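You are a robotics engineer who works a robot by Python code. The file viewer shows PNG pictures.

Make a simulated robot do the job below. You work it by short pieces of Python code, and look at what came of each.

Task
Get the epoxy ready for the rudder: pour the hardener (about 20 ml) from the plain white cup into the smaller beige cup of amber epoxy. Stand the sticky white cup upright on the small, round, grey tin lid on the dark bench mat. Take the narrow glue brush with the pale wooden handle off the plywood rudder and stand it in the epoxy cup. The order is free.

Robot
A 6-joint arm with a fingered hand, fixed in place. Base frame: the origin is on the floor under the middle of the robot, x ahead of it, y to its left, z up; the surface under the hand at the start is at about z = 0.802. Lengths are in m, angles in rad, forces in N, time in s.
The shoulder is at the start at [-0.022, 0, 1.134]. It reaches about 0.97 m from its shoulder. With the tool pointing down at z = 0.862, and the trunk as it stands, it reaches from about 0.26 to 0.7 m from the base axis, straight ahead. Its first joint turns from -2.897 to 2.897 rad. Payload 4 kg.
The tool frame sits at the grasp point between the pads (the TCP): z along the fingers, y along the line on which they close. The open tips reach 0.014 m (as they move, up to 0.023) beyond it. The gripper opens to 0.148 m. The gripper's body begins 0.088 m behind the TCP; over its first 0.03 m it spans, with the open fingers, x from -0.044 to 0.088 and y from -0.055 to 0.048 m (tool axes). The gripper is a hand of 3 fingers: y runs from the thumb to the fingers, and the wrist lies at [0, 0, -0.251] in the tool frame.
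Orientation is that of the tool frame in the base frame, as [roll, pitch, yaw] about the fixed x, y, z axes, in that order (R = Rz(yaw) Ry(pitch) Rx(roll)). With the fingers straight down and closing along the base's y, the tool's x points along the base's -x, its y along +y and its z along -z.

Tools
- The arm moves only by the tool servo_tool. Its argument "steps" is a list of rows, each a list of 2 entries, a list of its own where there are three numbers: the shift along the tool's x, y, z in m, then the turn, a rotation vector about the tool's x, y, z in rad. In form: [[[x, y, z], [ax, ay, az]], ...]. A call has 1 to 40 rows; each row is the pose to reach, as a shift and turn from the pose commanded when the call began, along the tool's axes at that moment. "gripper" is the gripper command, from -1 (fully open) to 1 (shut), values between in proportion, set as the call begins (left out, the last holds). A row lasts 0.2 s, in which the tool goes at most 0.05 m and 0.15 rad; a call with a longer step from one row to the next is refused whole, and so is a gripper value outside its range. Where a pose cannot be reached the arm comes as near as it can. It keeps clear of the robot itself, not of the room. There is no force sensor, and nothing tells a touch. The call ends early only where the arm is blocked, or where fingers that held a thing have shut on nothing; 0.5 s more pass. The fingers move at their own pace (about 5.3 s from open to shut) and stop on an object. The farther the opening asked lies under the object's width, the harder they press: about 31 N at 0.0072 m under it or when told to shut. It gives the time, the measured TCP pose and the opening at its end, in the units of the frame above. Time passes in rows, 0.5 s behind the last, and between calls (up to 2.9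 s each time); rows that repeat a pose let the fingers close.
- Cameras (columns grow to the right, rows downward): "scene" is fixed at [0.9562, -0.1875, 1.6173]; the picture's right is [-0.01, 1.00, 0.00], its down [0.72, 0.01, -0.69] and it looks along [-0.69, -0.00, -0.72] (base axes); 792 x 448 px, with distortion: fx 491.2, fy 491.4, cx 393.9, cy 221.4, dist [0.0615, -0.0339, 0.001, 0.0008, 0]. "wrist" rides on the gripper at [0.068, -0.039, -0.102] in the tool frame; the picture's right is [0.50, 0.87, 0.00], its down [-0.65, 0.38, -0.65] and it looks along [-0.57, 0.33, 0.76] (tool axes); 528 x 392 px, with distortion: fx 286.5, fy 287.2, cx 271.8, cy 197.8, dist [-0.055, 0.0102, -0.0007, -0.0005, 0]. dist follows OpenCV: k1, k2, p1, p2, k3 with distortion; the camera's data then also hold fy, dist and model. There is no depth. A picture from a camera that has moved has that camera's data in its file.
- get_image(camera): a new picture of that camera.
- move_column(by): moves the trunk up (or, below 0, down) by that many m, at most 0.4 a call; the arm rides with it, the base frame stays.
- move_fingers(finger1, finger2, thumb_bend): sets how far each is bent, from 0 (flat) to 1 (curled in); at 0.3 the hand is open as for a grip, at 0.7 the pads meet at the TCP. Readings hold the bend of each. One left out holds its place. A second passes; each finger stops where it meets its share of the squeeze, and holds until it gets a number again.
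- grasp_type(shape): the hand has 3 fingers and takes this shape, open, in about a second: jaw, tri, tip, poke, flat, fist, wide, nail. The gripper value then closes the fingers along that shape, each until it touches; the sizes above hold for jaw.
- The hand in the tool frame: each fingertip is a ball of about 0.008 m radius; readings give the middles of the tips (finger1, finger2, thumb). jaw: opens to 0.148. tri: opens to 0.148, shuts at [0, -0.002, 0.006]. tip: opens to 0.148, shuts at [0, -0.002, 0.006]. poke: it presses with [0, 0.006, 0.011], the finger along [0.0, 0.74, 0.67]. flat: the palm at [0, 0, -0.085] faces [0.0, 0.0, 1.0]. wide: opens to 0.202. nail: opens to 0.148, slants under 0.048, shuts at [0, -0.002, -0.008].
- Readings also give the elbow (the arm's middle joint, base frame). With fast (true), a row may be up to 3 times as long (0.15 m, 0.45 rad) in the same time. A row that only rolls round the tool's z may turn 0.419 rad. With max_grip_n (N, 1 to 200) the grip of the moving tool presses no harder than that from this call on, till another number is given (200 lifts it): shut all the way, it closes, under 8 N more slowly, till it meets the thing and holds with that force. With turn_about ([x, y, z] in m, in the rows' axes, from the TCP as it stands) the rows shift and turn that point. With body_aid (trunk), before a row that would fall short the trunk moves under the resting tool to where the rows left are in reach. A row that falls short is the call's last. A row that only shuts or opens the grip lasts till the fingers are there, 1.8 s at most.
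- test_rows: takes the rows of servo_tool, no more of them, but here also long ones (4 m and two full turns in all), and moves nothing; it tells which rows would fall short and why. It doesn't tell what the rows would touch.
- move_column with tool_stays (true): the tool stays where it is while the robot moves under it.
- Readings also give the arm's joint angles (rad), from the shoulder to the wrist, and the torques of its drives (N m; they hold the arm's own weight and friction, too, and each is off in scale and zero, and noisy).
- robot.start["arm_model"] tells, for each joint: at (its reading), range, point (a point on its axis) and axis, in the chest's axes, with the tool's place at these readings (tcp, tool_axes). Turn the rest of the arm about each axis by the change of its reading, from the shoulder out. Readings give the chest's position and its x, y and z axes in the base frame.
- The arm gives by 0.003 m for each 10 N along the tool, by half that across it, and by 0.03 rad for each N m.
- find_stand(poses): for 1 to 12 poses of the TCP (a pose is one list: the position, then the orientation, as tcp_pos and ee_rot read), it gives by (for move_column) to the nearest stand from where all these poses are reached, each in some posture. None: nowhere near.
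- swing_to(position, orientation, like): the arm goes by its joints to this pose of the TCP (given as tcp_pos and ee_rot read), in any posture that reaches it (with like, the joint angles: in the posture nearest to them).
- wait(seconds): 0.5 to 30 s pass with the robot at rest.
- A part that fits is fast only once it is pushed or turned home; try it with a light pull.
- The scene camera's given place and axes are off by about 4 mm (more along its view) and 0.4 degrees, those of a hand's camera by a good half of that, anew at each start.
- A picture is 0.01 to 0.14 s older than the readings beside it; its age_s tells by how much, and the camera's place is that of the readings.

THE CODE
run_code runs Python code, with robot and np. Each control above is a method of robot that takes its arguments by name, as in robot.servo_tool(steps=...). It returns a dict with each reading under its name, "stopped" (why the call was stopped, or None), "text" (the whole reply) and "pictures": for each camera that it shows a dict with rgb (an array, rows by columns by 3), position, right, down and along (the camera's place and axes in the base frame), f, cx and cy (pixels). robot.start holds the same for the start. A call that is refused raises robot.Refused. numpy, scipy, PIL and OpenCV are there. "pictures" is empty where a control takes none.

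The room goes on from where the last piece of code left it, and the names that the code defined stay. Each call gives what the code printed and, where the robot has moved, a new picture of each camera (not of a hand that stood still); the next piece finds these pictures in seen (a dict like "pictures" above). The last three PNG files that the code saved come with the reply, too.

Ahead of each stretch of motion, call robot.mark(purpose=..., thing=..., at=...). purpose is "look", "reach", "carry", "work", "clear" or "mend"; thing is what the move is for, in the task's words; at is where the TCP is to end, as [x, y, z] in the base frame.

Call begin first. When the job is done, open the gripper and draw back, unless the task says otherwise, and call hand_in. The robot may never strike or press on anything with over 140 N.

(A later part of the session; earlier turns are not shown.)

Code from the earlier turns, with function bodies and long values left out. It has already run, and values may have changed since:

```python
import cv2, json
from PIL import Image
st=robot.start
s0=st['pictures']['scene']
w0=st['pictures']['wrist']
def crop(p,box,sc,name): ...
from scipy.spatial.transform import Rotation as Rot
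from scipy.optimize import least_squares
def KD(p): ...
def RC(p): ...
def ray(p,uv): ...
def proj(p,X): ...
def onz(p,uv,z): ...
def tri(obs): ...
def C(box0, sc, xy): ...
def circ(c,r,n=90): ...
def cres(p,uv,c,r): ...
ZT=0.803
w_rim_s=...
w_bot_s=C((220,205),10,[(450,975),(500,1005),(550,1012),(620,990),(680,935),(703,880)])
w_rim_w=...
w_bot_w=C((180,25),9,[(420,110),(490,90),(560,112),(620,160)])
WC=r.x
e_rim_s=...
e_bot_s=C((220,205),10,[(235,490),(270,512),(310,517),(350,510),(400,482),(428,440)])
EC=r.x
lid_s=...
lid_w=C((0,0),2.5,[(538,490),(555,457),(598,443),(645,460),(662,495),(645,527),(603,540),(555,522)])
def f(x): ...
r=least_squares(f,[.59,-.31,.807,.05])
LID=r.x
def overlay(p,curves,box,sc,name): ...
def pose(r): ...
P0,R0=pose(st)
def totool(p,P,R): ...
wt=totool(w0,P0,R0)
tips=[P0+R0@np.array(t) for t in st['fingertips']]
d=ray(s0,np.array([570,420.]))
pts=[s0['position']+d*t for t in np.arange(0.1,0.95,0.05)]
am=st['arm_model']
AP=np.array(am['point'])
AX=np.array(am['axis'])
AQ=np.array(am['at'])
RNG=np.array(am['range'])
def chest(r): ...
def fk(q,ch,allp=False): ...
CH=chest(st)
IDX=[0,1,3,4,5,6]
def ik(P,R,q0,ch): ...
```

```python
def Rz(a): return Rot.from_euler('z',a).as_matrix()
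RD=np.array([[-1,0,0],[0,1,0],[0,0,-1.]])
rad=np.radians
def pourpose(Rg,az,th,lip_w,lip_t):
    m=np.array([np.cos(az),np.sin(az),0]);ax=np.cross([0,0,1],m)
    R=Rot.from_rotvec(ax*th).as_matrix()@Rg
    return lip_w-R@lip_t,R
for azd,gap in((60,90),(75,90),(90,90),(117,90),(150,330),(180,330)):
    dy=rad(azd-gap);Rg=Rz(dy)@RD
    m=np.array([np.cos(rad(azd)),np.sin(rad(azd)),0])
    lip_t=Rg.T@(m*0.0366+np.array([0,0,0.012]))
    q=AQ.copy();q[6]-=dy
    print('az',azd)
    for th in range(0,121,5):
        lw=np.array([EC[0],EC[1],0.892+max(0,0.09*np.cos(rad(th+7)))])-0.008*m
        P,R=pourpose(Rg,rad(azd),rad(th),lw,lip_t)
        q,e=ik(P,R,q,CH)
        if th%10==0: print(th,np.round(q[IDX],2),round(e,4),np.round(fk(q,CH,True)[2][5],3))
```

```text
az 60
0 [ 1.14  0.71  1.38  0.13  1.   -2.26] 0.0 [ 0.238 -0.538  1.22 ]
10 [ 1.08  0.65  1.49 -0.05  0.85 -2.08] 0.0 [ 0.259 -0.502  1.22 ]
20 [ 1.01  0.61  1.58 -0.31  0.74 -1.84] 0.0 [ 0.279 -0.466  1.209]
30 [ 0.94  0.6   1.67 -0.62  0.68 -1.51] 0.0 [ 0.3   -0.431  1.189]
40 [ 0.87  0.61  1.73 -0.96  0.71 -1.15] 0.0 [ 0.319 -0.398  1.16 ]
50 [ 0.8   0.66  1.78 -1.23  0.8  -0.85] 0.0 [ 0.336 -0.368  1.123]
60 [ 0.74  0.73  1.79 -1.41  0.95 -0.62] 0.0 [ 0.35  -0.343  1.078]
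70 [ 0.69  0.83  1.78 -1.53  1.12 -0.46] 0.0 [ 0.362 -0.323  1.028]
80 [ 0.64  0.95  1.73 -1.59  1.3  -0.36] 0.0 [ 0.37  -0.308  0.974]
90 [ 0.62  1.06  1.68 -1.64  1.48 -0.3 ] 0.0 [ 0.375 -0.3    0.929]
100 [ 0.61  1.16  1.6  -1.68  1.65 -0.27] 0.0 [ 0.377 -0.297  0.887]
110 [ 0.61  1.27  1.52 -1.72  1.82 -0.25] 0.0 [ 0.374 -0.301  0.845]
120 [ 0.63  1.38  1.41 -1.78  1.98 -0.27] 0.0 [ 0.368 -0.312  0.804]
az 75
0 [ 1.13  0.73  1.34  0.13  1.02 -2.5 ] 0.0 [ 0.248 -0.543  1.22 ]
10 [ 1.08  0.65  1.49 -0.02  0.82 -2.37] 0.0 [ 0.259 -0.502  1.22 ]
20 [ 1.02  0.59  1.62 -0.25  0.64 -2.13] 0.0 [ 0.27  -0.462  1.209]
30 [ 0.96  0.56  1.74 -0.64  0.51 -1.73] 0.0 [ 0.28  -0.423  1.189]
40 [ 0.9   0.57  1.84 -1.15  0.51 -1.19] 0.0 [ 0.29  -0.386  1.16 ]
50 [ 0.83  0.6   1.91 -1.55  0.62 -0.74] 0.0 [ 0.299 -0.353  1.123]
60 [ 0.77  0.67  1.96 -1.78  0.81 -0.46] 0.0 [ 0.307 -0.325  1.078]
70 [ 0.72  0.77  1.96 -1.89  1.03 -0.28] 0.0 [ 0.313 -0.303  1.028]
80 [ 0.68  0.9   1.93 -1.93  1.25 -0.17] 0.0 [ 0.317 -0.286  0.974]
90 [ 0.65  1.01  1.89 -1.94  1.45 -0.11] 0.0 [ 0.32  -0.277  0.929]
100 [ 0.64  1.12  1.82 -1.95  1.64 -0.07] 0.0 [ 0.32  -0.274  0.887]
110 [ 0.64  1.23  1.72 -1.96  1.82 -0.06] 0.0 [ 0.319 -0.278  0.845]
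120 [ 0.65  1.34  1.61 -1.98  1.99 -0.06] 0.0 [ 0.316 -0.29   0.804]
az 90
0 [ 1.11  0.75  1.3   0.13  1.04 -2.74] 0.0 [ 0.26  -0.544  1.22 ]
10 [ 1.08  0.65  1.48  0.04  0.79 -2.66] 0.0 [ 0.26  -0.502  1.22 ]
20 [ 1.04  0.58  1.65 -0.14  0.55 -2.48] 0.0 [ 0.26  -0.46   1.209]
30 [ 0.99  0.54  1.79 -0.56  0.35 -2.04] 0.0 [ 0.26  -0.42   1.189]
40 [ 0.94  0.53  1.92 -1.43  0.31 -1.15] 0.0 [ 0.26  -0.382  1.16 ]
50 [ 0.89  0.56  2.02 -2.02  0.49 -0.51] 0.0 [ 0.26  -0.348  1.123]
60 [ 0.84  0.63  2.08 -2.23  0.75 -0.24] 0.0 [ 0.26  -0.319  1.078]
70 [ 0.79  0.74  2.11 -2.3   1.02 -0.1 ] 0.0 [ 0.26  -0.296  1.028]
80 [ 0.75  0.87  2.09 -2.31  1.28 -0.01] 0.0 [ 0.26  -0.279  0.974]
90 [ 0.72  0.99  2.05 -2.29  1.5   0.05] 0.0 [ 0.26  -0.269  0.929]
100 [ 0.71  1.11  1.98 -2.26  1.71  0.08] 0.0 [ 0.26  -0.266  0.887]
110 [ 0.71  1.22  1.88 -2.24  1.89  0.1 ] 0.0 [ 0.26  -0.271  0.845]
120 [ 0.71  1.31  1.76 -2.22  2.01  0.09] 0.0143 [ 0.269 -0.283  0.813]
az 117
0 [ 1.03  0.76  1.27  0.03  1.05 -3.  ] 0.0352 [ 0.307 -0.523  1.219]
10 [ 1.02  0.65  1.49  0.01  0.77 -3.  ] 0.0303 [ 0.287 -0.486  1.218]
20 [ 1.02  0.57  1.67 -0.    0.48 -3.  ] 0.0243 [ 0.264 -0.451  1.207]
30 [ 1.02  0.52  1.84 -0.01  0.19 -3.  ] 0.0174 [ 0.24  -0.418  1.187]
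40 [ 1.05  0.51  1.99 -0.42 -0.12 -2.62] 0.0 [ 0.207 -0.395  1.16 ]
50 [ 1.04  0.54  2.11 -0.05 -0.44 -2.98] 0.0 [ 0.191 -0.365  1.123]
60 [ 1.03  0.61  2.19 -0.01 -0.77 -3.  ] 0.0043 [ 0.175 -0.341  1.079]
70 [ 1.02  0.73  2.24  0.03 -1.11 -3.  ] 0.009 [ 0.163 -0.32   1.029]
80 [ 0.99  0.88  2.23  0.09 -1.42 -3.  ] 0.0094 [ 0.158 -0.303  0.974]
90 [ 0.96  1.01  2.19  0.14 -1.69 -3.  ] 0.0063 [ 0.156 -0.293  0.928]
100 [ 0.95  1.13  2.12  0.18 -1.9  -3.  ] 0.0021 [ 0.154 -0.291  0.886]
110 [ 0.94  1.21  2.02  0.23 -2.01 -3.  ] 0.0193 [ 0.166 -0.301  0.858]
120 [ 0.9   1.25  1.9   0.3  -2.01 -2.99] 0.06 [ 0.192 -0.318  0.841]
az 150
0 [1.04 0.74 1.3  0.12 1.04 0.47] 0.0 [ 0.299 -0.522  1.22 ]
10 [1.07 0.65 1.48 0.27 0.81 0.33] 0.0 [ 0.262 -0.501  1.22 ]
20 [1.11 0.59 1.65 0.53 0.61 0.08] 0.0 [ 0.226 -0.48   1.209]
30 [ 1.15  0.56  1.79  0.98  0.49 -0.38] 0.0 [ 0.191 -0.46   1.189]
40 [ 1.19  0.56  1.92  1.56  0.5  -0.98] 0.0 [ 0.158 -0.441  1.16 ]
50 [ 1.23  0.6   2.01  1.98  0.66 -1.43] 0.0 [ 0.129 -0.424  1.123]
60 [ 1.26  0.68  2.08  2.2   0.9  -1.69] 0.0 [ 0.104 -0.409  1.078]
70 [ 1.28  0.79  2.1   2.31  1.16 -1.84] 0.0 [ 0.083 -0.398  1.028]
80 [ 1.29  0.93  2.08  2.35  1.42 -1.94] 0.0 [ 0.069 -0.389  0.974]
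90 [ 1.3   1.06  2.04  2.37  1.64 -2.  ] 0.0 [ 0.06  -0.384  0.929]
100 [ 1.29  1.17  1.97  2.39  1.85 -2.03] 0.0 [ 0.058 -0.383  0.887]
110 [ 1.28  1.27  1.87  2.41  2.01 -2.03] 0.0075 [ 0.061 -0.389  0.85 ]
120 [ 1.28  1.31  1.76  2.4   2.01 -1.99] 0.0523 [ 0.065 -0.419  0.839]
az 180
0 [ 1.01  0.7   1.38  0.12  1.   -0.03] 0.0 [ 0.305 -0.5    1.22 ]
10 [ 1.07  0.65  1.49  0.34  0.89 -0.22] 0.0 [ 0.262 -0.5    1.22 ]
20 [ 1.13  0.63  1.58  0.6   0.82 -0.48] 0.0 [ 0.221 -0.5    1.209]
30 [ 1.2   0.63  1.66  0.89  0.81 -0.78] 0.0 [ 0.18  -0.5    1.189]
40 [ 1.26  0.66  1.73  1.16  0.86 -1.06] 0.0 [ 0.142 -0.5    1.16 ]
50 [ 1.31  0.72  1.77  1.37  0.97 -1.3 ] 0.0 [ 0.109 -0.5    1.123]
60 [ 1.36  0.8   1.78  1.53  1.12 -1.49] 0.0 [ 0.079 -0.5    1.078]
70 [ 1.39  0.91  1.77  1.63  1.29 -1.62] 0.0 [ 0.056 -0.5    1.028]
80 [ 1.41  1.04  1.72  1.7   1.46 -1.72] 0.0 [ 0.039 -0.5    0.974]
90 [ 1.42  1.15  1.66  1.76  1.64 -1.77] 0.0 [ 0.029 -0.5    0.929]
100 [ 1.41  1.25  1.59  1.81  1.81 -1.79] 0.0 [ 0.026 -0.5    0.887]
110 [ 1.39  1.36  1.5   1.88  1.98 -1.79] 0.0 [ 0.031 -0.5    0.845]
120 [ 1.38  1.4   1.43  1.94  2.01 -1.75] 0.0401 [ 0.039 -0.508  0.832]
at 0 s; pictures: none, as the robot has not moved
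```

```python
from scipy.spatial.transform import Slerp
from scipy.interpolate import CubicSpline, PchipInterpolator
CMD=[P0.copy(),R0.copy()]
def rows_of(poses,base=None):
    P,R=base or CMD
    return [[list(map(float,R.T@(np.array(p)-P))),list(map(float,Rot.from_matrix(R.T@r).as_rotvec()))] for p,r in poses]
def steps_of(poses,base=None):
    a=[tuple(base or CMD)]+list(poses)
    return max(np.linalg.norm(a[i+1][0]-a[i][0]) for i in range(len(poses))),max(Rot.from_matrix(a[i][1].T@a[i+1][1]).magnitude() for i in range(len(poses)))
def go(poses,**kw):
    global last
    r=robot.servo_tool(steps=rows_of(poses),**kw); last=r
    CMD[0],CMD[1]=np.array(poses[-1][0],float),poses[-1][1].copy()
    P,R=pose(r)
    print(r['text']); print('stopped',r['stopped'],'err',P-CMD[0],Rot.from_matrix(R@CMD[1].T).as_rotvec())
    return r
def ease(n): 
    t=np.arange(1,n+1)/n; return 0.5-0.5*np.cos(np.pi*t)
def slerp(Ra,Rb,s): return Ra@Rot.from_rotvec(Rot.from_matrix(Ra.T@Rb).as_rotvec()*s).as_matrix()
def bez(ctrl,s):
    c=[np.array(x,float) for x in ctrl]
    while len(c)>1: c=[(1-s)*a+s*b for a,b in zip(c[:-1],c[1:])]
    return c[0]
def path(ctrl,Rb,n,base=None):
    P,R=base or CMD
    return [(bez([P]+list(ctrl),s),slerp(R,Rb,s)) for s in ease(n)]
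def gval(w): return float(1-2*w/0.148)
AZ=rad(75);RG=Rz(rad(-15))@RD
pre=np.array([0.380,-0.4255,0.935])
ps=path([[0.380,-0.4255,1.04],pre],RG,9)
print(steps_of(ps)); print(robot.test_rows(steps=rows_of(ps))['text'])
robot.mark(purpose='reach',thing='white cup of hardener',at=[0.380,-0.4255,0.873])
r1=go(ps,gripper=gval(0.100))
```

```text
(np.float64(0.031789484999986045), 0.04591221248295864)
every row is in reach
fingertips at the last pose, as now bent (base frame): [[0.322, -0.368, 0.929], [0.459, -0.405, 0.929], [0.358, -0.505, 0.929]]
time_s: 2.3
tcp_pos: [0.379, -0.4253, 0.9354]
ee_rot: [3.141, 0.0, 2.878]
width: 0.0994
shape: jaw
bend: [0.43, 0.43, 0.44]
fingertips: [[0.0492, 0.0281, 0.0057], [-0.0493, 0.0294, 0.005], [0.0, -0.0586, 0.0064]]
joint angles: [0.827, 0.7, 0.0, 1.461, 0.117, 0.901, -2.204]
joint torques: [1.89, -23.99, -1.05, -4.58, -0.05, -0.07, -0.07]
elbow: [0.1891, -0.1976, 1.3694]
joints allow a turn about the tool's z of: [5.061, -0.698]
trunk travel left (down, up): [-0.282, 0.034]
chest position: [-0.053, -0.0004, 1.1364]
chest axes: [[0.9923, 0.0, -0.1237], [0.0, 1.0, -0.0001], [0.1237, 0.0001, 0.9923]]
stopped None err [-0.001   0.0002  0.0004] [ 0.0006 -0.0002 -0.0018]
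at 2 s; pictures: scene, wrist
```

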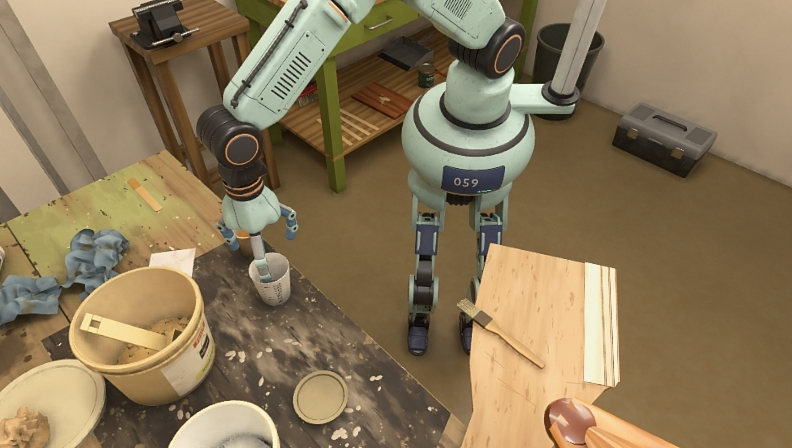

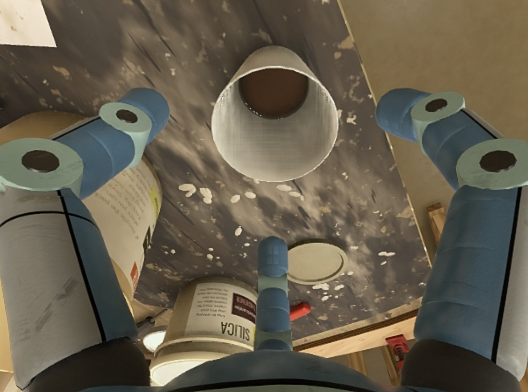

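```python
s1=seen['scene'];w1=seen['wrist'];P1,R1=pose(r1)
from scipy.ndimage import map_coordinates, gaussian_filter
def edgefit(p,X,cen,sign=-1,w=4,ch=None):
    g=p['rgb'].astype(float); g=g.mean(2) if ch is None else g@np.array(ch)
    g=gaussian_filter(g,0.6);uv=proj(p,X);c=proj(p,np.array(cen));out=[]
    T=np.gradient(uv,axis=0)
    for q,t in zip(uv,T):
        n=np.array([t[1],-t[0]]);n/=np.linalg.norm(n)
        if n@(q-c)<0:n=-n
        s=np.arange(-w,w,.1);v=map_coordinates(g,[q[1]+s*n[1],q[0]+s*n[0]],order=3,mode='nearest')
        out.append(q+n*s[np.argmax(sign*np.gradient(v))])
    return np.array(out)
a1=edgefit(w1,circ(WC[:3],WC[3],40),WC[:3],w=7);a0=edgefit(w0,circ(WC[:3],WC[3],40),WC[:3],w=3)
def f(x): return np.r_[cres(w0,a0,x[:3],x[3]),cres(w1,a1,x[:3],x[3])]
r=least_squares(f,WC[:4],loss='soft_l1',f_scale=.5);print(r.x,np.abs(r.fun).mean(),np.abs(r.fun).max());W2=r.x
tips=[P1+R1@np.array(t) for t in r1['fingertips']]
overlay(w1,[circ(W2[:3],W2[3]),circ([W2[0],W2[1],ZT],0.0268),tips,circ(LID[:3],LID[3])],(0,0,528,392),2.5,'a.png')
wt=totool(w1,P1,R1)
for n,uv in dict(j3=(126,116),j2=(42,161)).items():
    d=ray(wt,np.array(uv,float)); o=wt['position']; print(n,o+d*(0.009-o[0])/d[0])
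```

```text
[ 0.3815 -0.4231  0.8814  0.0376] 0.7829522446491646 4.499093019591108
j3 [ 0.009  -0.0606 -0.0123]
j2 [ 0.009  -0.0682 -0.0445]
at 2 s; pictures: a.png
```

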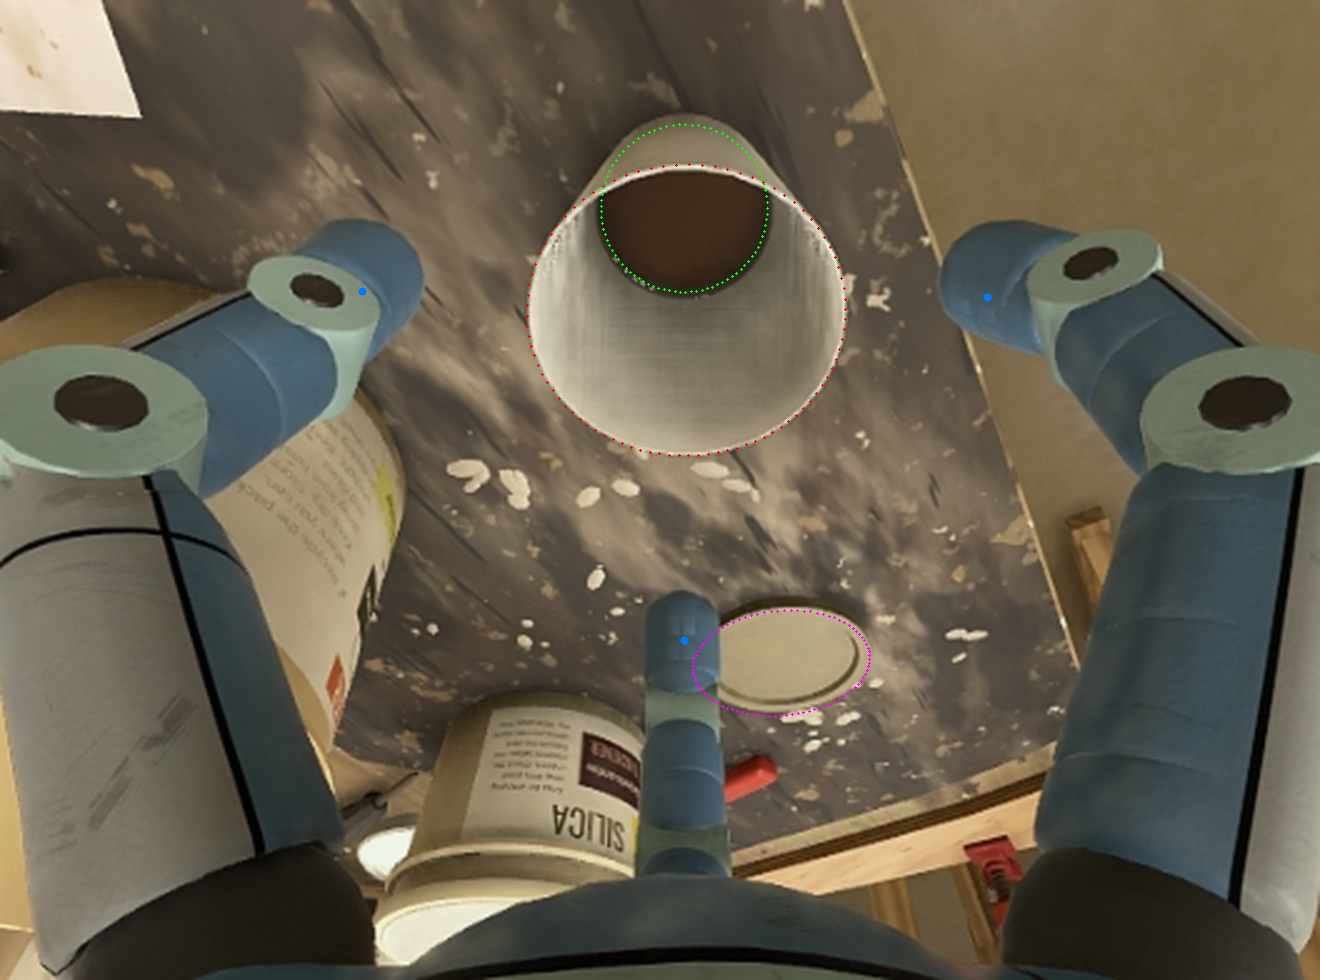

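```python
def rect(p,x0,y0,n,res,z):
    xs=x0+res*np.arange(n[0]);ys=y0+res*np.arange(n[1]);X,Y=np.meshgrid(xs,ys,indexing='ij')
    uv=proj(p,np.c_[X.ravel(),Y.ravel(),np.full(X.size,z)]).astype(np.float32).reshape(n[0],n[1],2)
    return cv2.remap(p['rgb'],uv[...,0],uv[...,1],cv2.INTER_CUBIC)
def match(pa,pb,X,h=22,s=10,res=0.001):
    A=rect(pa,X[0]-h*res,X[1]-h*res,(2*h+1,)*2,res,X[2]).astype(np.float32).mean(2)
    B=rect(pb,X[0]-(h+s)*res,X[1]-(h+s)*res,(2*(h+s)+1,)*2,res,X[2]).astype(np.float32).mean(2)
    A=gaussian_filter(A,1.2)-gaussian_filter(A,6);B=gaussian_filter(B,1.2)-gaussian_filter(B,6)
    M=cv2.matchTemplate(B,A,cv2.TM_CCOEFF_NORMED);i,j=np.unravel_index(M.argmax(),M.shape)
    if not(0<i<2*s and 0<j<2*s): return None,0
    di=.5*(M[i-1,j]-M[i+1,j])/(M[i-1,j]-2*M[i,j]+M[i+1,j]);dj=.5*(M[i,j-1]-M[i,j+1])/(M[i,j-1]-2*M[i,j]+M[i,j+1])
    return proj(pb,np.array([X[0]+(i+di-s)*res,X[1]+(j+dj-s)*res,X[2]])),M.max()
def inside(p,uv,m=12): return m<uv[0]<p['rgb'].shape[1]-m and m<uv[1]<p['rgb'].shape[0]-m
tracks=[]
for x in np.arange(.32,.68,.025):
  for y in np.arange(-.58,-.14,.025):
    if (x-.2348)*-.708+(y+.4773)*.706>-0.035 or np.hypot(x-.38,y+.425)<.06 or np.hypot(x-LID[0],y-LID[1])<.07: continue
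    X=np.array([x,y,ZT]);ob=[]
    if not inside(w0,proj(w0,X)): continue
    for nm,p in(('w1',w1),('s0',s0)):
        uv,sc=match(w0,p,X)
        if sc>.85 and inside(p,uv): ob.append((nm,uv))
    if ob: tracks.append((X,[('w0',proj(w0,X))]+ob))
print(len(tracks),sum(len(t[1])==3 for t in tracks))
PICS=dict(w0=w0,w1=w1,s0=s0)
def corr(p,c):
    M=RC(p);q=dict(p);q['position']=p['position']+M.T@c[:3]
    M2=Rot.from_rotvec(c[3:6]).as_matrix()@M;q['right'],q['down'],q['along']=M2;return q
def ba(x):
    cams={k:corr(p,x[:6] if k[0]=='w' else x[6:12]) for k,p in PICS.items()};res=[]
    for X,ob in tracks:
        Q=np.array([onz(cams[k],uv,x[12]) for k,uv in ob]);res+=list(((Q-Q.mean(0))[:,:2]/0.0007).ravel())
    return np.r_[res,x[:3]/.002,x[3:6]/.004,x[6:9]/[.003,.003,.006],x[9:12]/.006,(x[12]-.802)/.002]
b=least_squares(ba,np.r_[np.zeros(12),.802],loss='soft_l1',x_scale=.003);print(b.x,np.abs(b.fun).mean());CAL=b.x
cw=lambda p:corr(p,CAL[:6]);cs=lambda p:corr(p,CAL[6:12])
w_rim_w1=C((0,0),2.5,[(529,312),(537,265),(565,218),(620,178),(690,164),(760,180),(820,235),(846,310),(830,378),(775,435),(692,456),(610,438),(550,385)])
w_bot_w1=C((0,0),2.5,[(625,148),(650,124),(685,114),(720,122),(748,148)])
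def f(x):
    o=[]
    for p,a,bb in((cs(s0),w_rim_s,w_bot_s),(cw(w0),w_rim_w,w_bot_w),(cw(w1),w_rim_w1,w_bot_w1)):
        o+=[cres(p,a,x[:3],x[3]),cres(p,bb,[x[0],x[1],CAL[12]],x[4])]
    return np.concatenate(o)
r=least_squares(f,WC);print('white',r.x,np.abs(r.fun).max());WC=r.x
def f(x): return np.r_[cres(cs(s0),e_rim_s,x[:3],x[3]),cres(cs(s0),e_bot_s,[x[0],x[1],CAL[12]],x[4])]
r=least_squares(f,EC);print('epoxy',r.x,np.abs(r.fun).max()); EC=r.x
lid_w1=C((0,0),2.5,[(722,626),(755,609),(795,604),(840,615),(869,652),(850,687),(815,705),(772,712),(730,705)])
def f(x): return np.r_[cres(cs(s0),lid_s,x[:3],x[3]),cres(cw(w0),lid_w,x[:3],x[3]),cres(cw(w1),lid_w1,x[:3],x[3])]
r=least_squares(f,LID);print('lid',r.x,np.abs(r.fun).max()); LID=r.x
overlay(cw(w1),[circ(WC[:3],WC[3]),circ([WC[0],WC[1],CAL[12]],WC[4]),tips,circ(LID[:3],LID[3])],(0,0,528,392),2.5,'a.png')
crop(w1,(265,225,365,300),9,'b.png')
```

```text
74 42
[ 0.002   0.0074  0.0004  0.     -0.0031 -0.0007  0.0025  0.0023 -0.0122  0.0026 -0.0081 -0.0005  0.8012] 0.2137141610333494
white [ 0.3858 -0.4188  0.8873  0.0373  0.0273] 1.5393760218293384
epoxy [ 0.2655 -0.4907  0.8698  0.031   0.0222] 0.3037595060366067
lid [ 0.6001 -0.3063  0.8101  0.0467] 0.8778206450574035
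at 2 s; pictures: a.png, b.png
```

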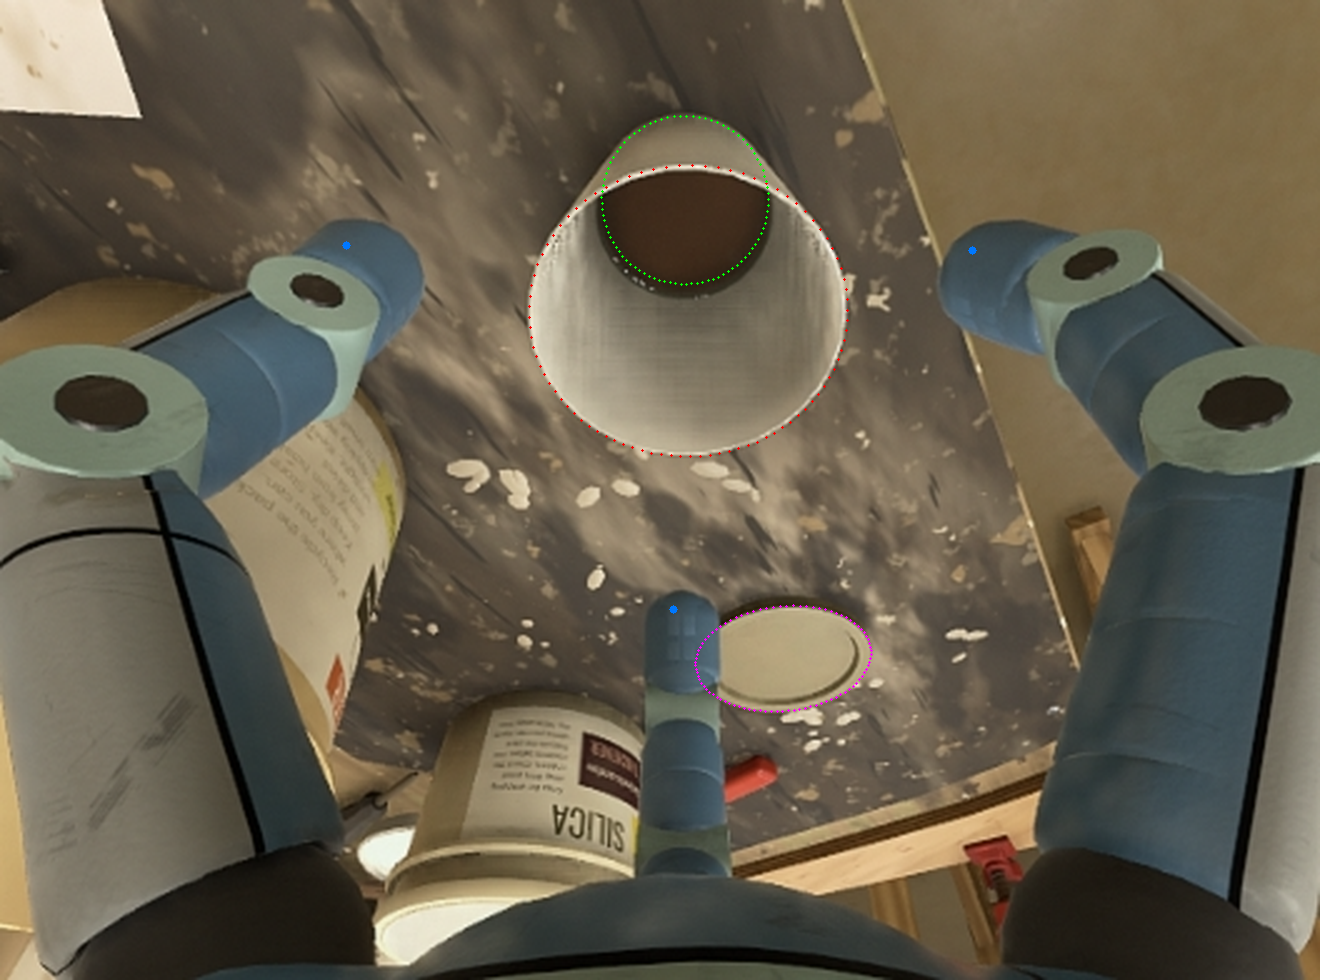

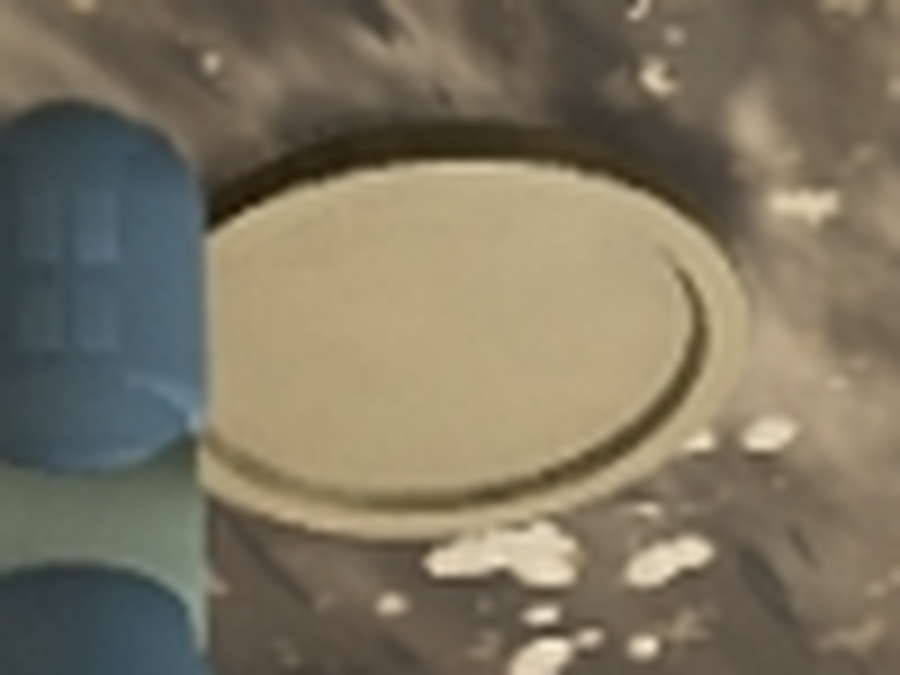

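```python
def symtips(r):
    t=np.array(r['fingertips']);rr=np.hypot(t[:,0],t[:,1]).mean();return np.array([[rr*np.cos(a),rr*np.sin(a),t[:,2].mean()] for a in rad([30,150,270])])
T1=P1+symtips(r1)@R1.T;T0=P0+symtips(st)@R0.T
anch=[('w1',T1,C((0,0),2.5,[(993,273),(682.5,629),(371,273)]),1.5),('s0',T0,C((190,0),5,[(547,674),(481,951),(130,800)]),1.0)]
def cams_of(x):
    cams={};i=13
    for k,p in PICS.items():
        if k[0]=='w': cams[k]=corr(corr(p,x[:6]),x[i:i+6]);i+=6
        else: cams[k]=corr(p,x[6:12])
    return cams
def ba(x):
    cams=cams_of(x);res=[]
    for X,ob in tracks:
        Q=np.array([onz(cams[k],uv,x[12]) for k,uv in ob]);res+=list(((Q-Q.mean(0))[:,:2]/0.0007).ravel())
    res=np.array(res);res=res/(1+res**2/4)**.25
    an=[((proj(corr(PICS[k],x[:6] if k[0]=='w' else x[6:12]),X)-uv)/s).ravel() for k,X,uv,s in anch]
    n=(len(x)-13)//6
    return np.r_[res,np.concatenate(an),x[:3]/.002,x[3:6]/.004,x[6:9]/[.003,.003,.006],x[9:12]/.006,(x[12]-.802)/.002,x[13:]/np.tile([.0005]*3+[.0015]*3,n)]
b=least_squares(ba,np.r_[np.zeros(12),.802,np.zeros(12)],x_scale=.003);print(b.x,np.abs(b.fun).mean());CAL=b.x;cams=cams_of(CAL)
def f(x):
    o=[]
    for p,a,bb in((cams['s0'],w_rim_s,w_bot_s),(cams['w0'],w_rim_w,w_bot_w),(cams['w1'],w_rim_w1,w_bot_w1)):
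        o+=[cres(p,a,x[:3],x[3]),cres(p,bb,[x[0],x[1],CAL[12]],x[4])]
    return np.concatenate(o)
r=least_squares(f,WC);print('white',r.x,np.abs(r.fun).max());WC=r.x
def f(x): return np.r_[cres(cs(s0),e_rim_s,x[:3],x[3]),cres(cs(s0),e_bot_s,[x[0],x[1],CAL[12]],x[4])]
r=least_squares(f,EC);print('epoxy',r.x,np.abs(r.fun).max()); EC=r.x
def f(x): return np.r_[cres(cams['s0'],lid_s,x[:3],x[3]),cres(cams['w0'],lid_w,x[:3],x[3]),cres(cams['w1'],lid_w1,x[:3],x[3])]
r=least_squares(f,LID);print('lid',r.x,np.abs(r.fun).max()); LID=r.x
p=cams['w1']
for top,bot in(((460,160),(460,120)),((400,510),(400,489))):
    A=onz(p,C((265,225),9,top),LID[2]);d=ray(p,C((265,225),9,bot));o=p['position']
    t=np.linalg.norm((A-o)[:2])/np.linalg.norm(d[:2]);print('step',A,np.linalg.norm(A[:2]-LID[:2]),o+d*t)
```

```text
[-0.0008  0.0033 -0.0001 -0.0001 -0.0034 -0.0001  0.0003  0.0021 -0.0022  0.002  -0.0045 -0.001   0.801   0.0001 -0.0002  0.0002 -0.0008 -0.0009 -0.0009
 -0.0001  0.0002 -0.0002  0.0008  0.0004  0.0009] 0.18980780186792193
white [ 0.383  -0.4227  0.8864  0.037   0.0271] 1.4931385083240625
epoxy [ 0.2634 -0.4946  0.8691  0.0308  0.0221] 0.324692342807546
lid [ 0.5957 -0.3109  0.81    0.0464] 0.9455390280964031
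step [ 0.552  -0.3235  0.81  ] 0.04554834203212925 [ 0.5516 -0.3228  0.803 ]
step [ 0.6338 -0.3023  0.81  ] 0.03895974183685114 [ 0.6336 -0.302   0.8062]
at 2 s; pictures: none, as the robot has not moved
```

```python
G=np.array([WC[0]+0.0005,WC[1],0.865])
robot.mark(purpose='reach',thing='white cup of hardener',at=list(map(float,G)))
ps=path([[G[0],G[1],0.915],G],RG,5)
r=go(ps,gripper=gval(0.092))
r2=go([(G,RG)],gripper=1.0,max_grip_n=8)
```

```text
time_s: 3.6
tcp_pos: [0.3822, -0.4244, 0.8676]
ee_rot: [3.141, 0.0, 2.879]
width: 0.0905
shape: jaw
bend: [0.45, 0.45, 0.45]
fingertips: [[0.0461, 0.0267, 0.0061], [-0.0458, 0.0266, 0.0064], [0.0002, -0.054, 0.0068]]
joint angles: [0.812, 0.813, 0.0, 1.468, 0.129, 0.78, -2.208]
joint torques: [1.81, -24.43, -1.22, -4.48, -0.04, -0.1, -0.05]
elbow: [0.2098, -0.2164, 1.3349]
joints allow a turn about the tool's z of: [5.236, -0.698]
trunk travel left (down, up): [-0.282, 0.034]
chest position: [-0.0529, -0.0005, 1.1363]
chest axes: [[0.9923, 0.0, -0.1238], [0.0, 1.0, 0.0], [0.1238, 0.0, 0.9923]]
stopped None err [-0.0013 -0.0017  0.0026] [ 0.0006 -0.0002 -0.0008]
time_s: 5.5
tcp_pos: [0.3821, -0.4245, 0.868]
ee_rot: [3.141, 0.0, 2.879]
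width: 0.0623
shape: jaw
bend: [0.53, 0.54, 0.53]
fingertips: [[0.0338, 0.0197, 0.0059], [-0.0346, 0.0192, 0.0057], [-0.0003, -0.0386, 0.0059]]
joint angles: [0.812, 0.812, 0.0, 1.47, 0.129, 0.778, -2.208]
joint torques: [2.26, -24.51, -0.78, -4.47, -0.18, -0.03, -0.01]
elbow: [0.2077, -0.2146, 1.3354]
joints allow a turn about the tool's z of: [5.236, -0.698]
trunk travel left (down, up): [-0.282, 0.034]
chest position: [-0.0529, -0.0005, 1.1364]
chest axes: [[0.9923, 0.0, -0.1238], [0.0, 1.0, 0.0], [0.1238, 0.0, 0.9923]]
stopped None err [-0.0014 -0.0018  0.003 ] [ 0.0006 -0.0002 -0.0008]
at 6 s; pictures: scene, wrist
```

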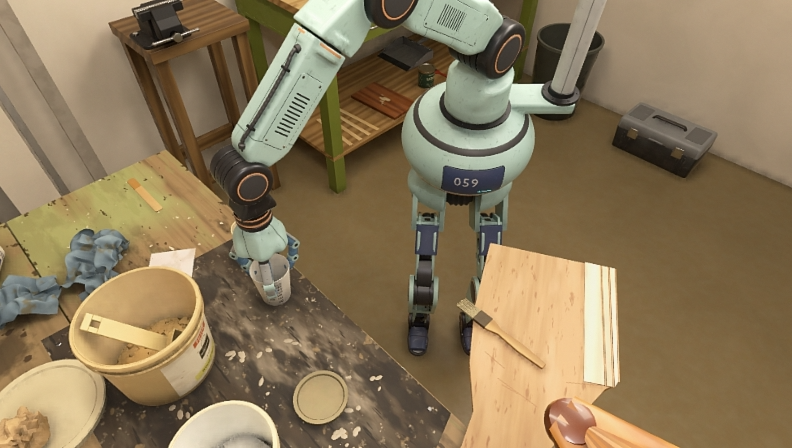

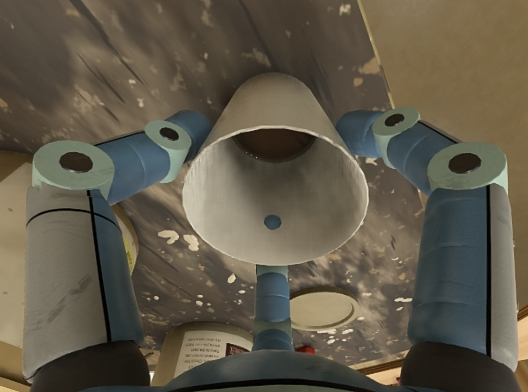

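```python
s2=seen['scene'];w2=seen['wrist'];P2,R2=pose(r2)
for rr in (st,r1,r2): print('fk-read',fk(np.array(rr['joint angles']),chest(rr))[0]-pose(rr)[0])
for p,rr in((w0,st),(w1,r1),(w2,r2)): print(totool(p,*pose(rr))['position'])
overlay(cw(w2),[circ(WC[:3],WC[3]),circ([WC[0],WC[1],CAL[12]],WC[4]),P2+symtips(r2)@R2.T,circ(LID[:3],LID[3])],(100,30,450,350),3.5,'a.png')
for X in ([.50,-.47,.801],[.49,-.38,.801],[.44,-.34,.801],[.56,-.42,.801],[.35,-.50,.801],[.37,-.54,.801],[.33,-.45,.801]):
    uv,sc=match(cams['w1'],cw(w2),np.array(X),h=16)
    if uv is not None: print(X,sc,onz(cw(w2),uv,.801)-X)
```

```text
fk-read [-0.0012 -0.0011 -0.0013]
fk-read [-0.0011 -0.0006 -0.0015]
fk-read [-0.002  -0.0001 -0.0028]
[ 0.0684 -0.0402 -0.1018]
[ 0.0678 -0.0393 -0.1   ]
[ 0.0693 -0.0384 -0.0999]
[0.5, -0.47, 0.801] 0.727719 [ 0.0002 -0.0004  0.    ]
[0.44, -0.34, 0.801] 0.22122575 [0.0014 0.0018 0.    ]
[0.56, -0.42, 0.801] 0.98014194 [-0.0005  0.0001  0.    ]
[0.35, -0.5, 0.801] 0.96029735 [-0.0041 -0.0035  0.    ]
[0.37, -0.54, 0.801] 0.66918147 [-0.0047 -0.0033  0.    ]
[0.33, -0.45, 0.801] 0.9787065 [-0.004  -0.0035  0.    ]
at 6 s; pictures: a.png
```

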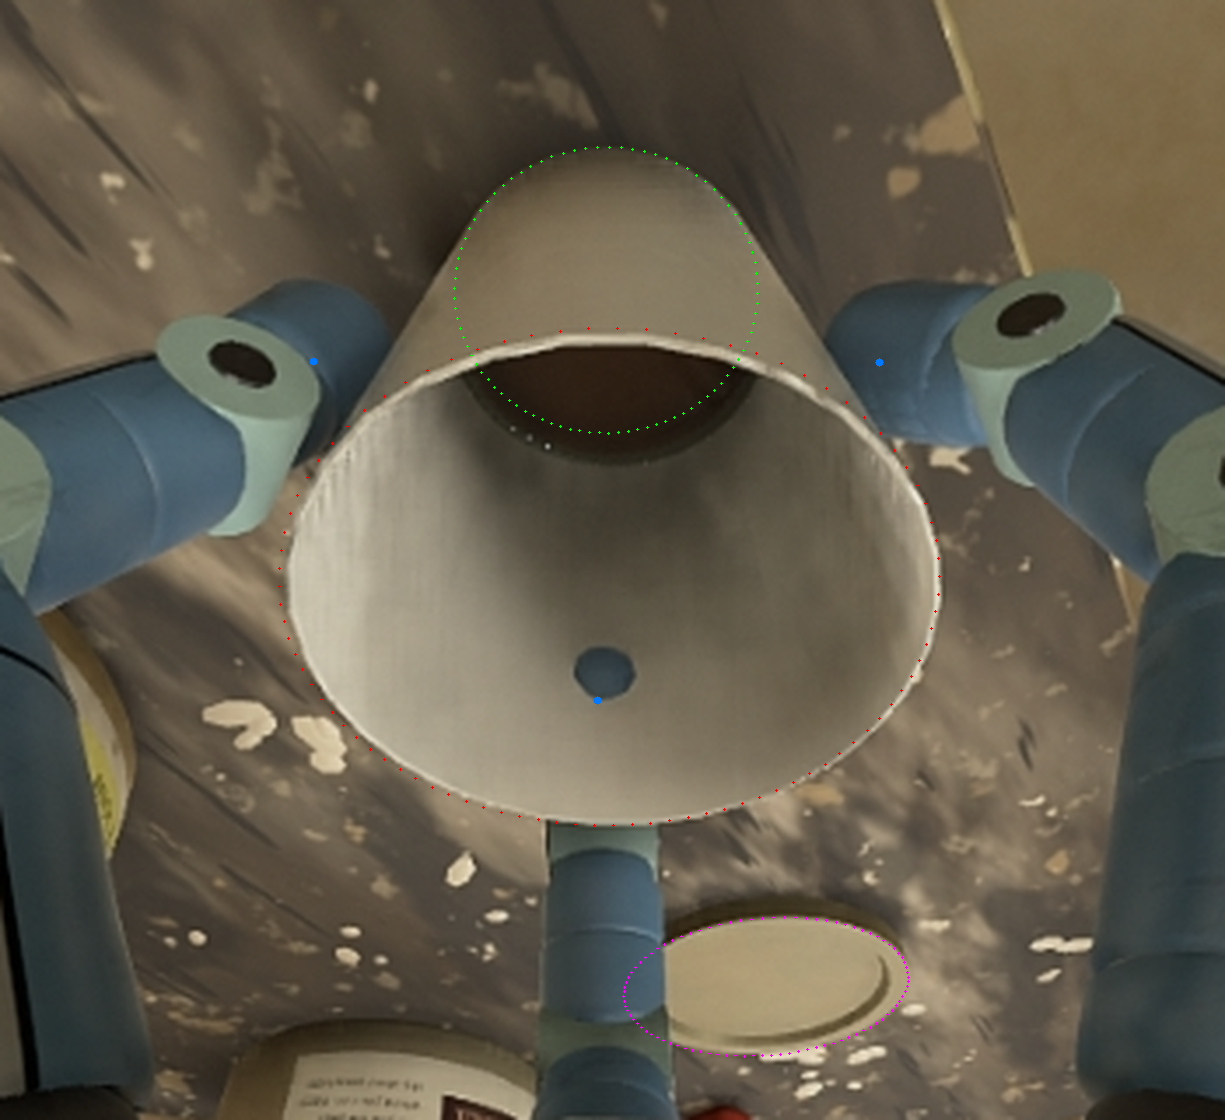

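```python
ZT=0.801
M=np.array([np.cos(AZ),np.sin(AZ),0]);LIPT=np.array([0,0.037,-0.0205])
# volume held at a tilt
zz,xx,yy=np.meshgrid(np.linspace(0.0005,0.0835,84),np.linspace(-.037,.037,75),np.linspace(-.037,.037,75),indexing='ij')
ins=np.hypot(xx,yy)<0.0263+0.0097*zz/0.084
for th in range(50,86,4): print(th,round(float((ins&((zz-0.084)*np.cos(rad(th))-(yy-0.036)*np.sin(rad(th))<0)).sum()*1e-3),1),end='; ')
def cone(c,z0,z1,r0,r1,n=12,m=48): return np.vstack([circ([c[0],c[1],z0+(z1-z0)*s],r0+(r1-r0)*s,m) for s in np.linspace(0,1,n)])
CUPT=cone([0,0],-0.0205,0.065,0.037,0.027,20)
def handballs(rt):
    o=[]
    for a in rad([30,150,270]):
        k=np.array([[.04,-.085,.013],[.068,-.0445,.012],[rt+.009,-.014,.011],[rt,.006,.009]])
        for i in range(3):
            for s in np.linspace(0,1,6):
                q=k[i]*(1-s)+k[i+1]*s;o.append([q[0]*np.cos(a),q[0]*np.sin(a),q[1],q[2]])
    for q in circ([0,0,-.095],.04,16): o.append([*q,.012])
    o+=[[0,0,z,.05] for z in(-.135,-.16,-.19,-.22)]+[[0,0,-.251,.065],[.068,-.039,-.105,.025]]
    return np.array(o)
HB=handballs(.039)
from scipy.spatial import cKDTree
def clear(poses,held,HB):
    E=cKDTree(cone(EC,ZT,EC[2],EC[4],EC[3]));B=cKDTree(cone([.53,-.59],ZT,.96,.09,.105,12,90));o=[]
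    for P,R in poses:
        c=P+held@R.T;h=P+HB[:,:3]@R.T
        o.append([E.query(c)[0].min(),(E.query(h)[0]-HB[:,3]).min(),min(B.query(c)[0].min(),(B.query(h)[0]-HB[:,3]).min()),c[:,2].min()-ZT,(h[:,2]-HB[:,3]).min()-ZT])
    return np.array(o)
L0=G+RG@LIPT;L1=np.array([EC[0],EC[1],0.912])-0.014*M
ps=[]
for s in ease(16):
    lw=bez([L0,L0+[0,0,.085],L1+[0.03,-0.01,.055],L1],s)
    u=np.clip((s-.12)/.88,0,1);th=rad(52)*(u*u*(3-2*u)*.5+.5*u*u)
    ps.append(pourpose(RG,AZ,th,lw,LIPT))
print();print(steps_of(ps));print(np.c_[np.array([p for p,_ in ps]),clear(ps,CUPT,HB)]);print(robot.test_rows(steps=rows_of(ps))['text'])
```

```text
50 114.3; 54 96.6; 58 78.0; 62 60.4; 66 44.3; 70 30.0; 74 17.7; 78 7.7; 82 1.0; 
(np.float64(0.027237834956630957), 0.12725470815780973)
[[ 0.3835 -0.4228  0.8674  0.0738  0.0687  0.0655  0.0014  0.0514]
 [ 0.3831 -0.4233  0.8743  0.074   0.0704  0.0659  0.0083  0.0583]
 [ 0.3814 -0.4253  0.8846  0.0727  0.0716  0.0673  0.0186  0.0686]
 [ 0.3774 -0.4303  0.8968  0.0683  0.0705  0.0705  0.0308  0.0808]
 [ 0.37   -0.4396  0.9098  0.0586  0.0671  0.0765  0.0432  0.0934]
 [ 0.3588 -0.4536  0.9223  0.0424  0.0651  0.072   0.0545  0.1049]
 [ 0.3441 -0.4713  0.9331  0.0217  0.0601  0.0692  0.0637  0.1141]
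 [ 0.3271 -0.491   0.9412  0.0091  0.054   0.0693  0.0704  0.1203]
 [ 0.3092 -0.5099  0.9461  0.009   0.0561  0.0724  0.0747  0.1231]
 [ 0.2924 -0.5259  0.9476  0.0148  0.0583  0.0778  0.0767  0.1227]
 [ 0.2779 -0.5373  0.9461  0.0266  0.0517  0.0852  0.0767  0.1197]
 [ 0.2665 -0.544   0.9424  0.0327  0.0477  0.0932  0.0751  0.1148]
 [ 0.2584 -0.5467  0.9376  0.0334  0.0446  0.1006  0.0723  0.1093]
 [ 0.2533 -0.5469  0.933   0.0314  0.0419  0.1059  0.0693  0.1042]
 [ 0.2506 -0.5461  0.9297  0.0291  0.0399  0.1092  0.0671  0.1007]
 [ 0.2497 -0.5457  0.9285  0.0281  0.0391  0.1103  0.0663  0.0995]]
every row is in reach
fingertips at the last pose, as now bent (base frame): [[0.218, -0.529, 0.909], [0.284, -0.547, 0.91], [0.242, -0.574, 0.955]]
at 6 s; pictures: scene, wrist
```

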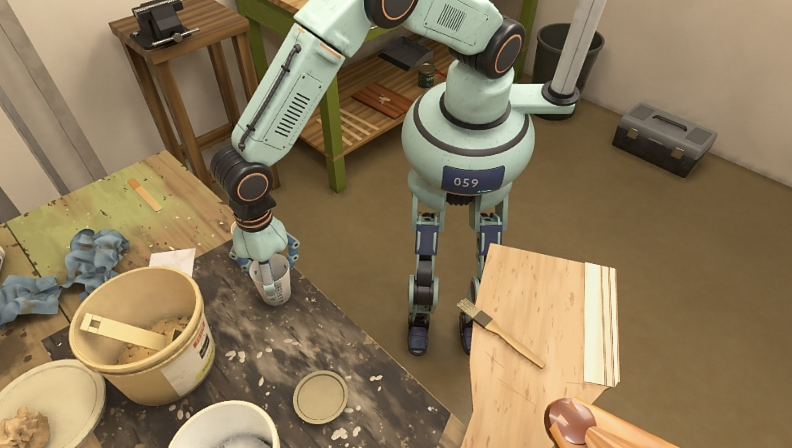

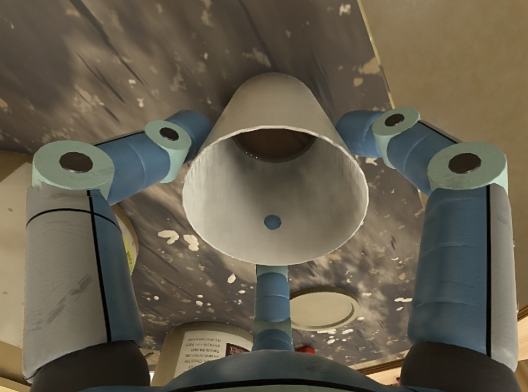

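```python
ps=[]
for s in ease(20):
    lw=bez([L0,L0+[0,0,.12],L1+[0.04,-0.02,.075],L1],s)
    u=np.clip((s-.12)/.88,0,1);th=rad(52)*(u*u*(3-2*u)*.5+.5*u*u)
    ps.append(pourpose(RG,AZ,th,lw,LIPT))
cl=clear(ps,CUPT,HB);print(steps_of(ps),cl.min(0))
assert cl[:,0].min()>0.02
robot.mark(purpose='carry',thing='white cup of hardener to the epoxy cup',at=list(map(float,ps[-1][0])))
r3=go(ps,max_grip_n=7)
```

```text
(np.float64(0.021844261553226902), 0.10227522373288107) [0.0281 0.0391 0.0655 0.0012 0.0512]
time_s: 9.9
tcp_pos: [0.2486, -0.5442, 0.9281]
ee_rot: [-2.234, -0.001, 2.873]
width: 0.0629
shape: jaw
bend: [0.53, 0.54, 0.53]
fingertips: [[0.0336, 0.0188, 0.0057], [-0.0346, 0.0192, 0.0057], [-0.0003, -0.0386, 0.0059]]
joint angles: [0.826, 0.693, 0.0, 1.897, -1.679, 0.661, -0.586]
joint torques: [1.79, -21.88, -1.18, -4.13, -0.35, 1.0, -0.03]
elbow: [0.1912, -0.1971, 1.3735]
joints allow a turn about the tool's z of: [3.491, -2.443]
trunk travel left (down, up): [-0.282, 0.034]
chest position: [-0.053, -0.0005, 1.1363]
chest axes: [[0.9923, 0.0, -0.1237], [0.0, 1.0, 0.0], [0.1237, 0.0, 0.9923]]
stopped None err [-0.0011  0.0015 -0.0004] [ 0.0002  0.001  -0.0068]
at 10 s; pictures: scene, wrist
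```

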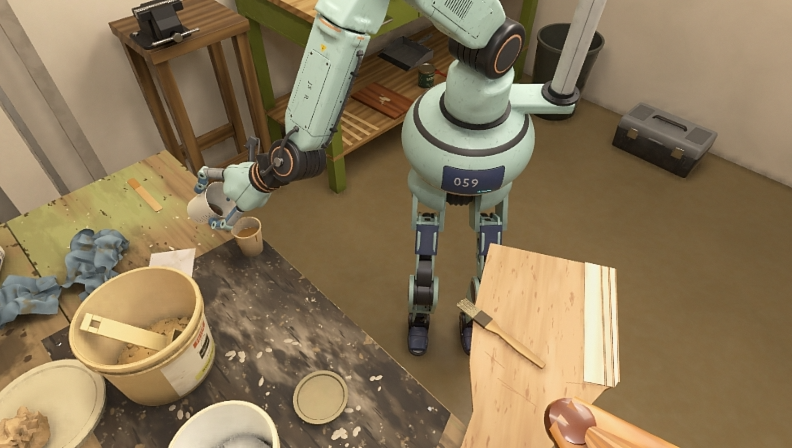

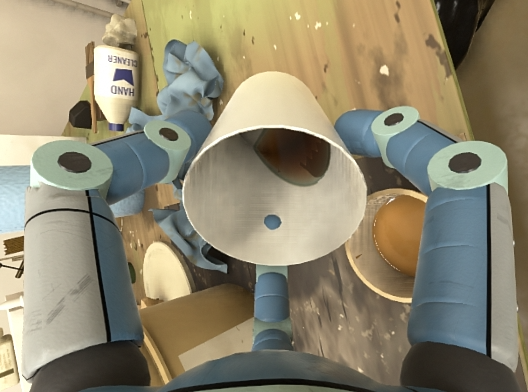

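```python
s3=seen['scene'];w3=seen['wrist'];P3,R3=pose(r3)
lipline=[L1-[0,0,z] for z in (0,.02,.043,.07)]
overlay(cw(w3),[circ(EC[:3],EC[3]),circ([EC[0],EC[1],ZT],EC[4]),lipline,CMD[0]+circ([0,0,-.0205],.037)@R3.T],(320,160,460,320),6,'a.png')
overlay(cs(s3),[circ(EC[:3],EC[3]),circ([EC[0],EC[1],ZT],EC[4]),lipline,CMD[0]+circ([0,0,-.0205],.037)@R3.T],(175,150,295,270),8,'b.png')
```

```text
at 10 s; pictures: a.png, b.png
```

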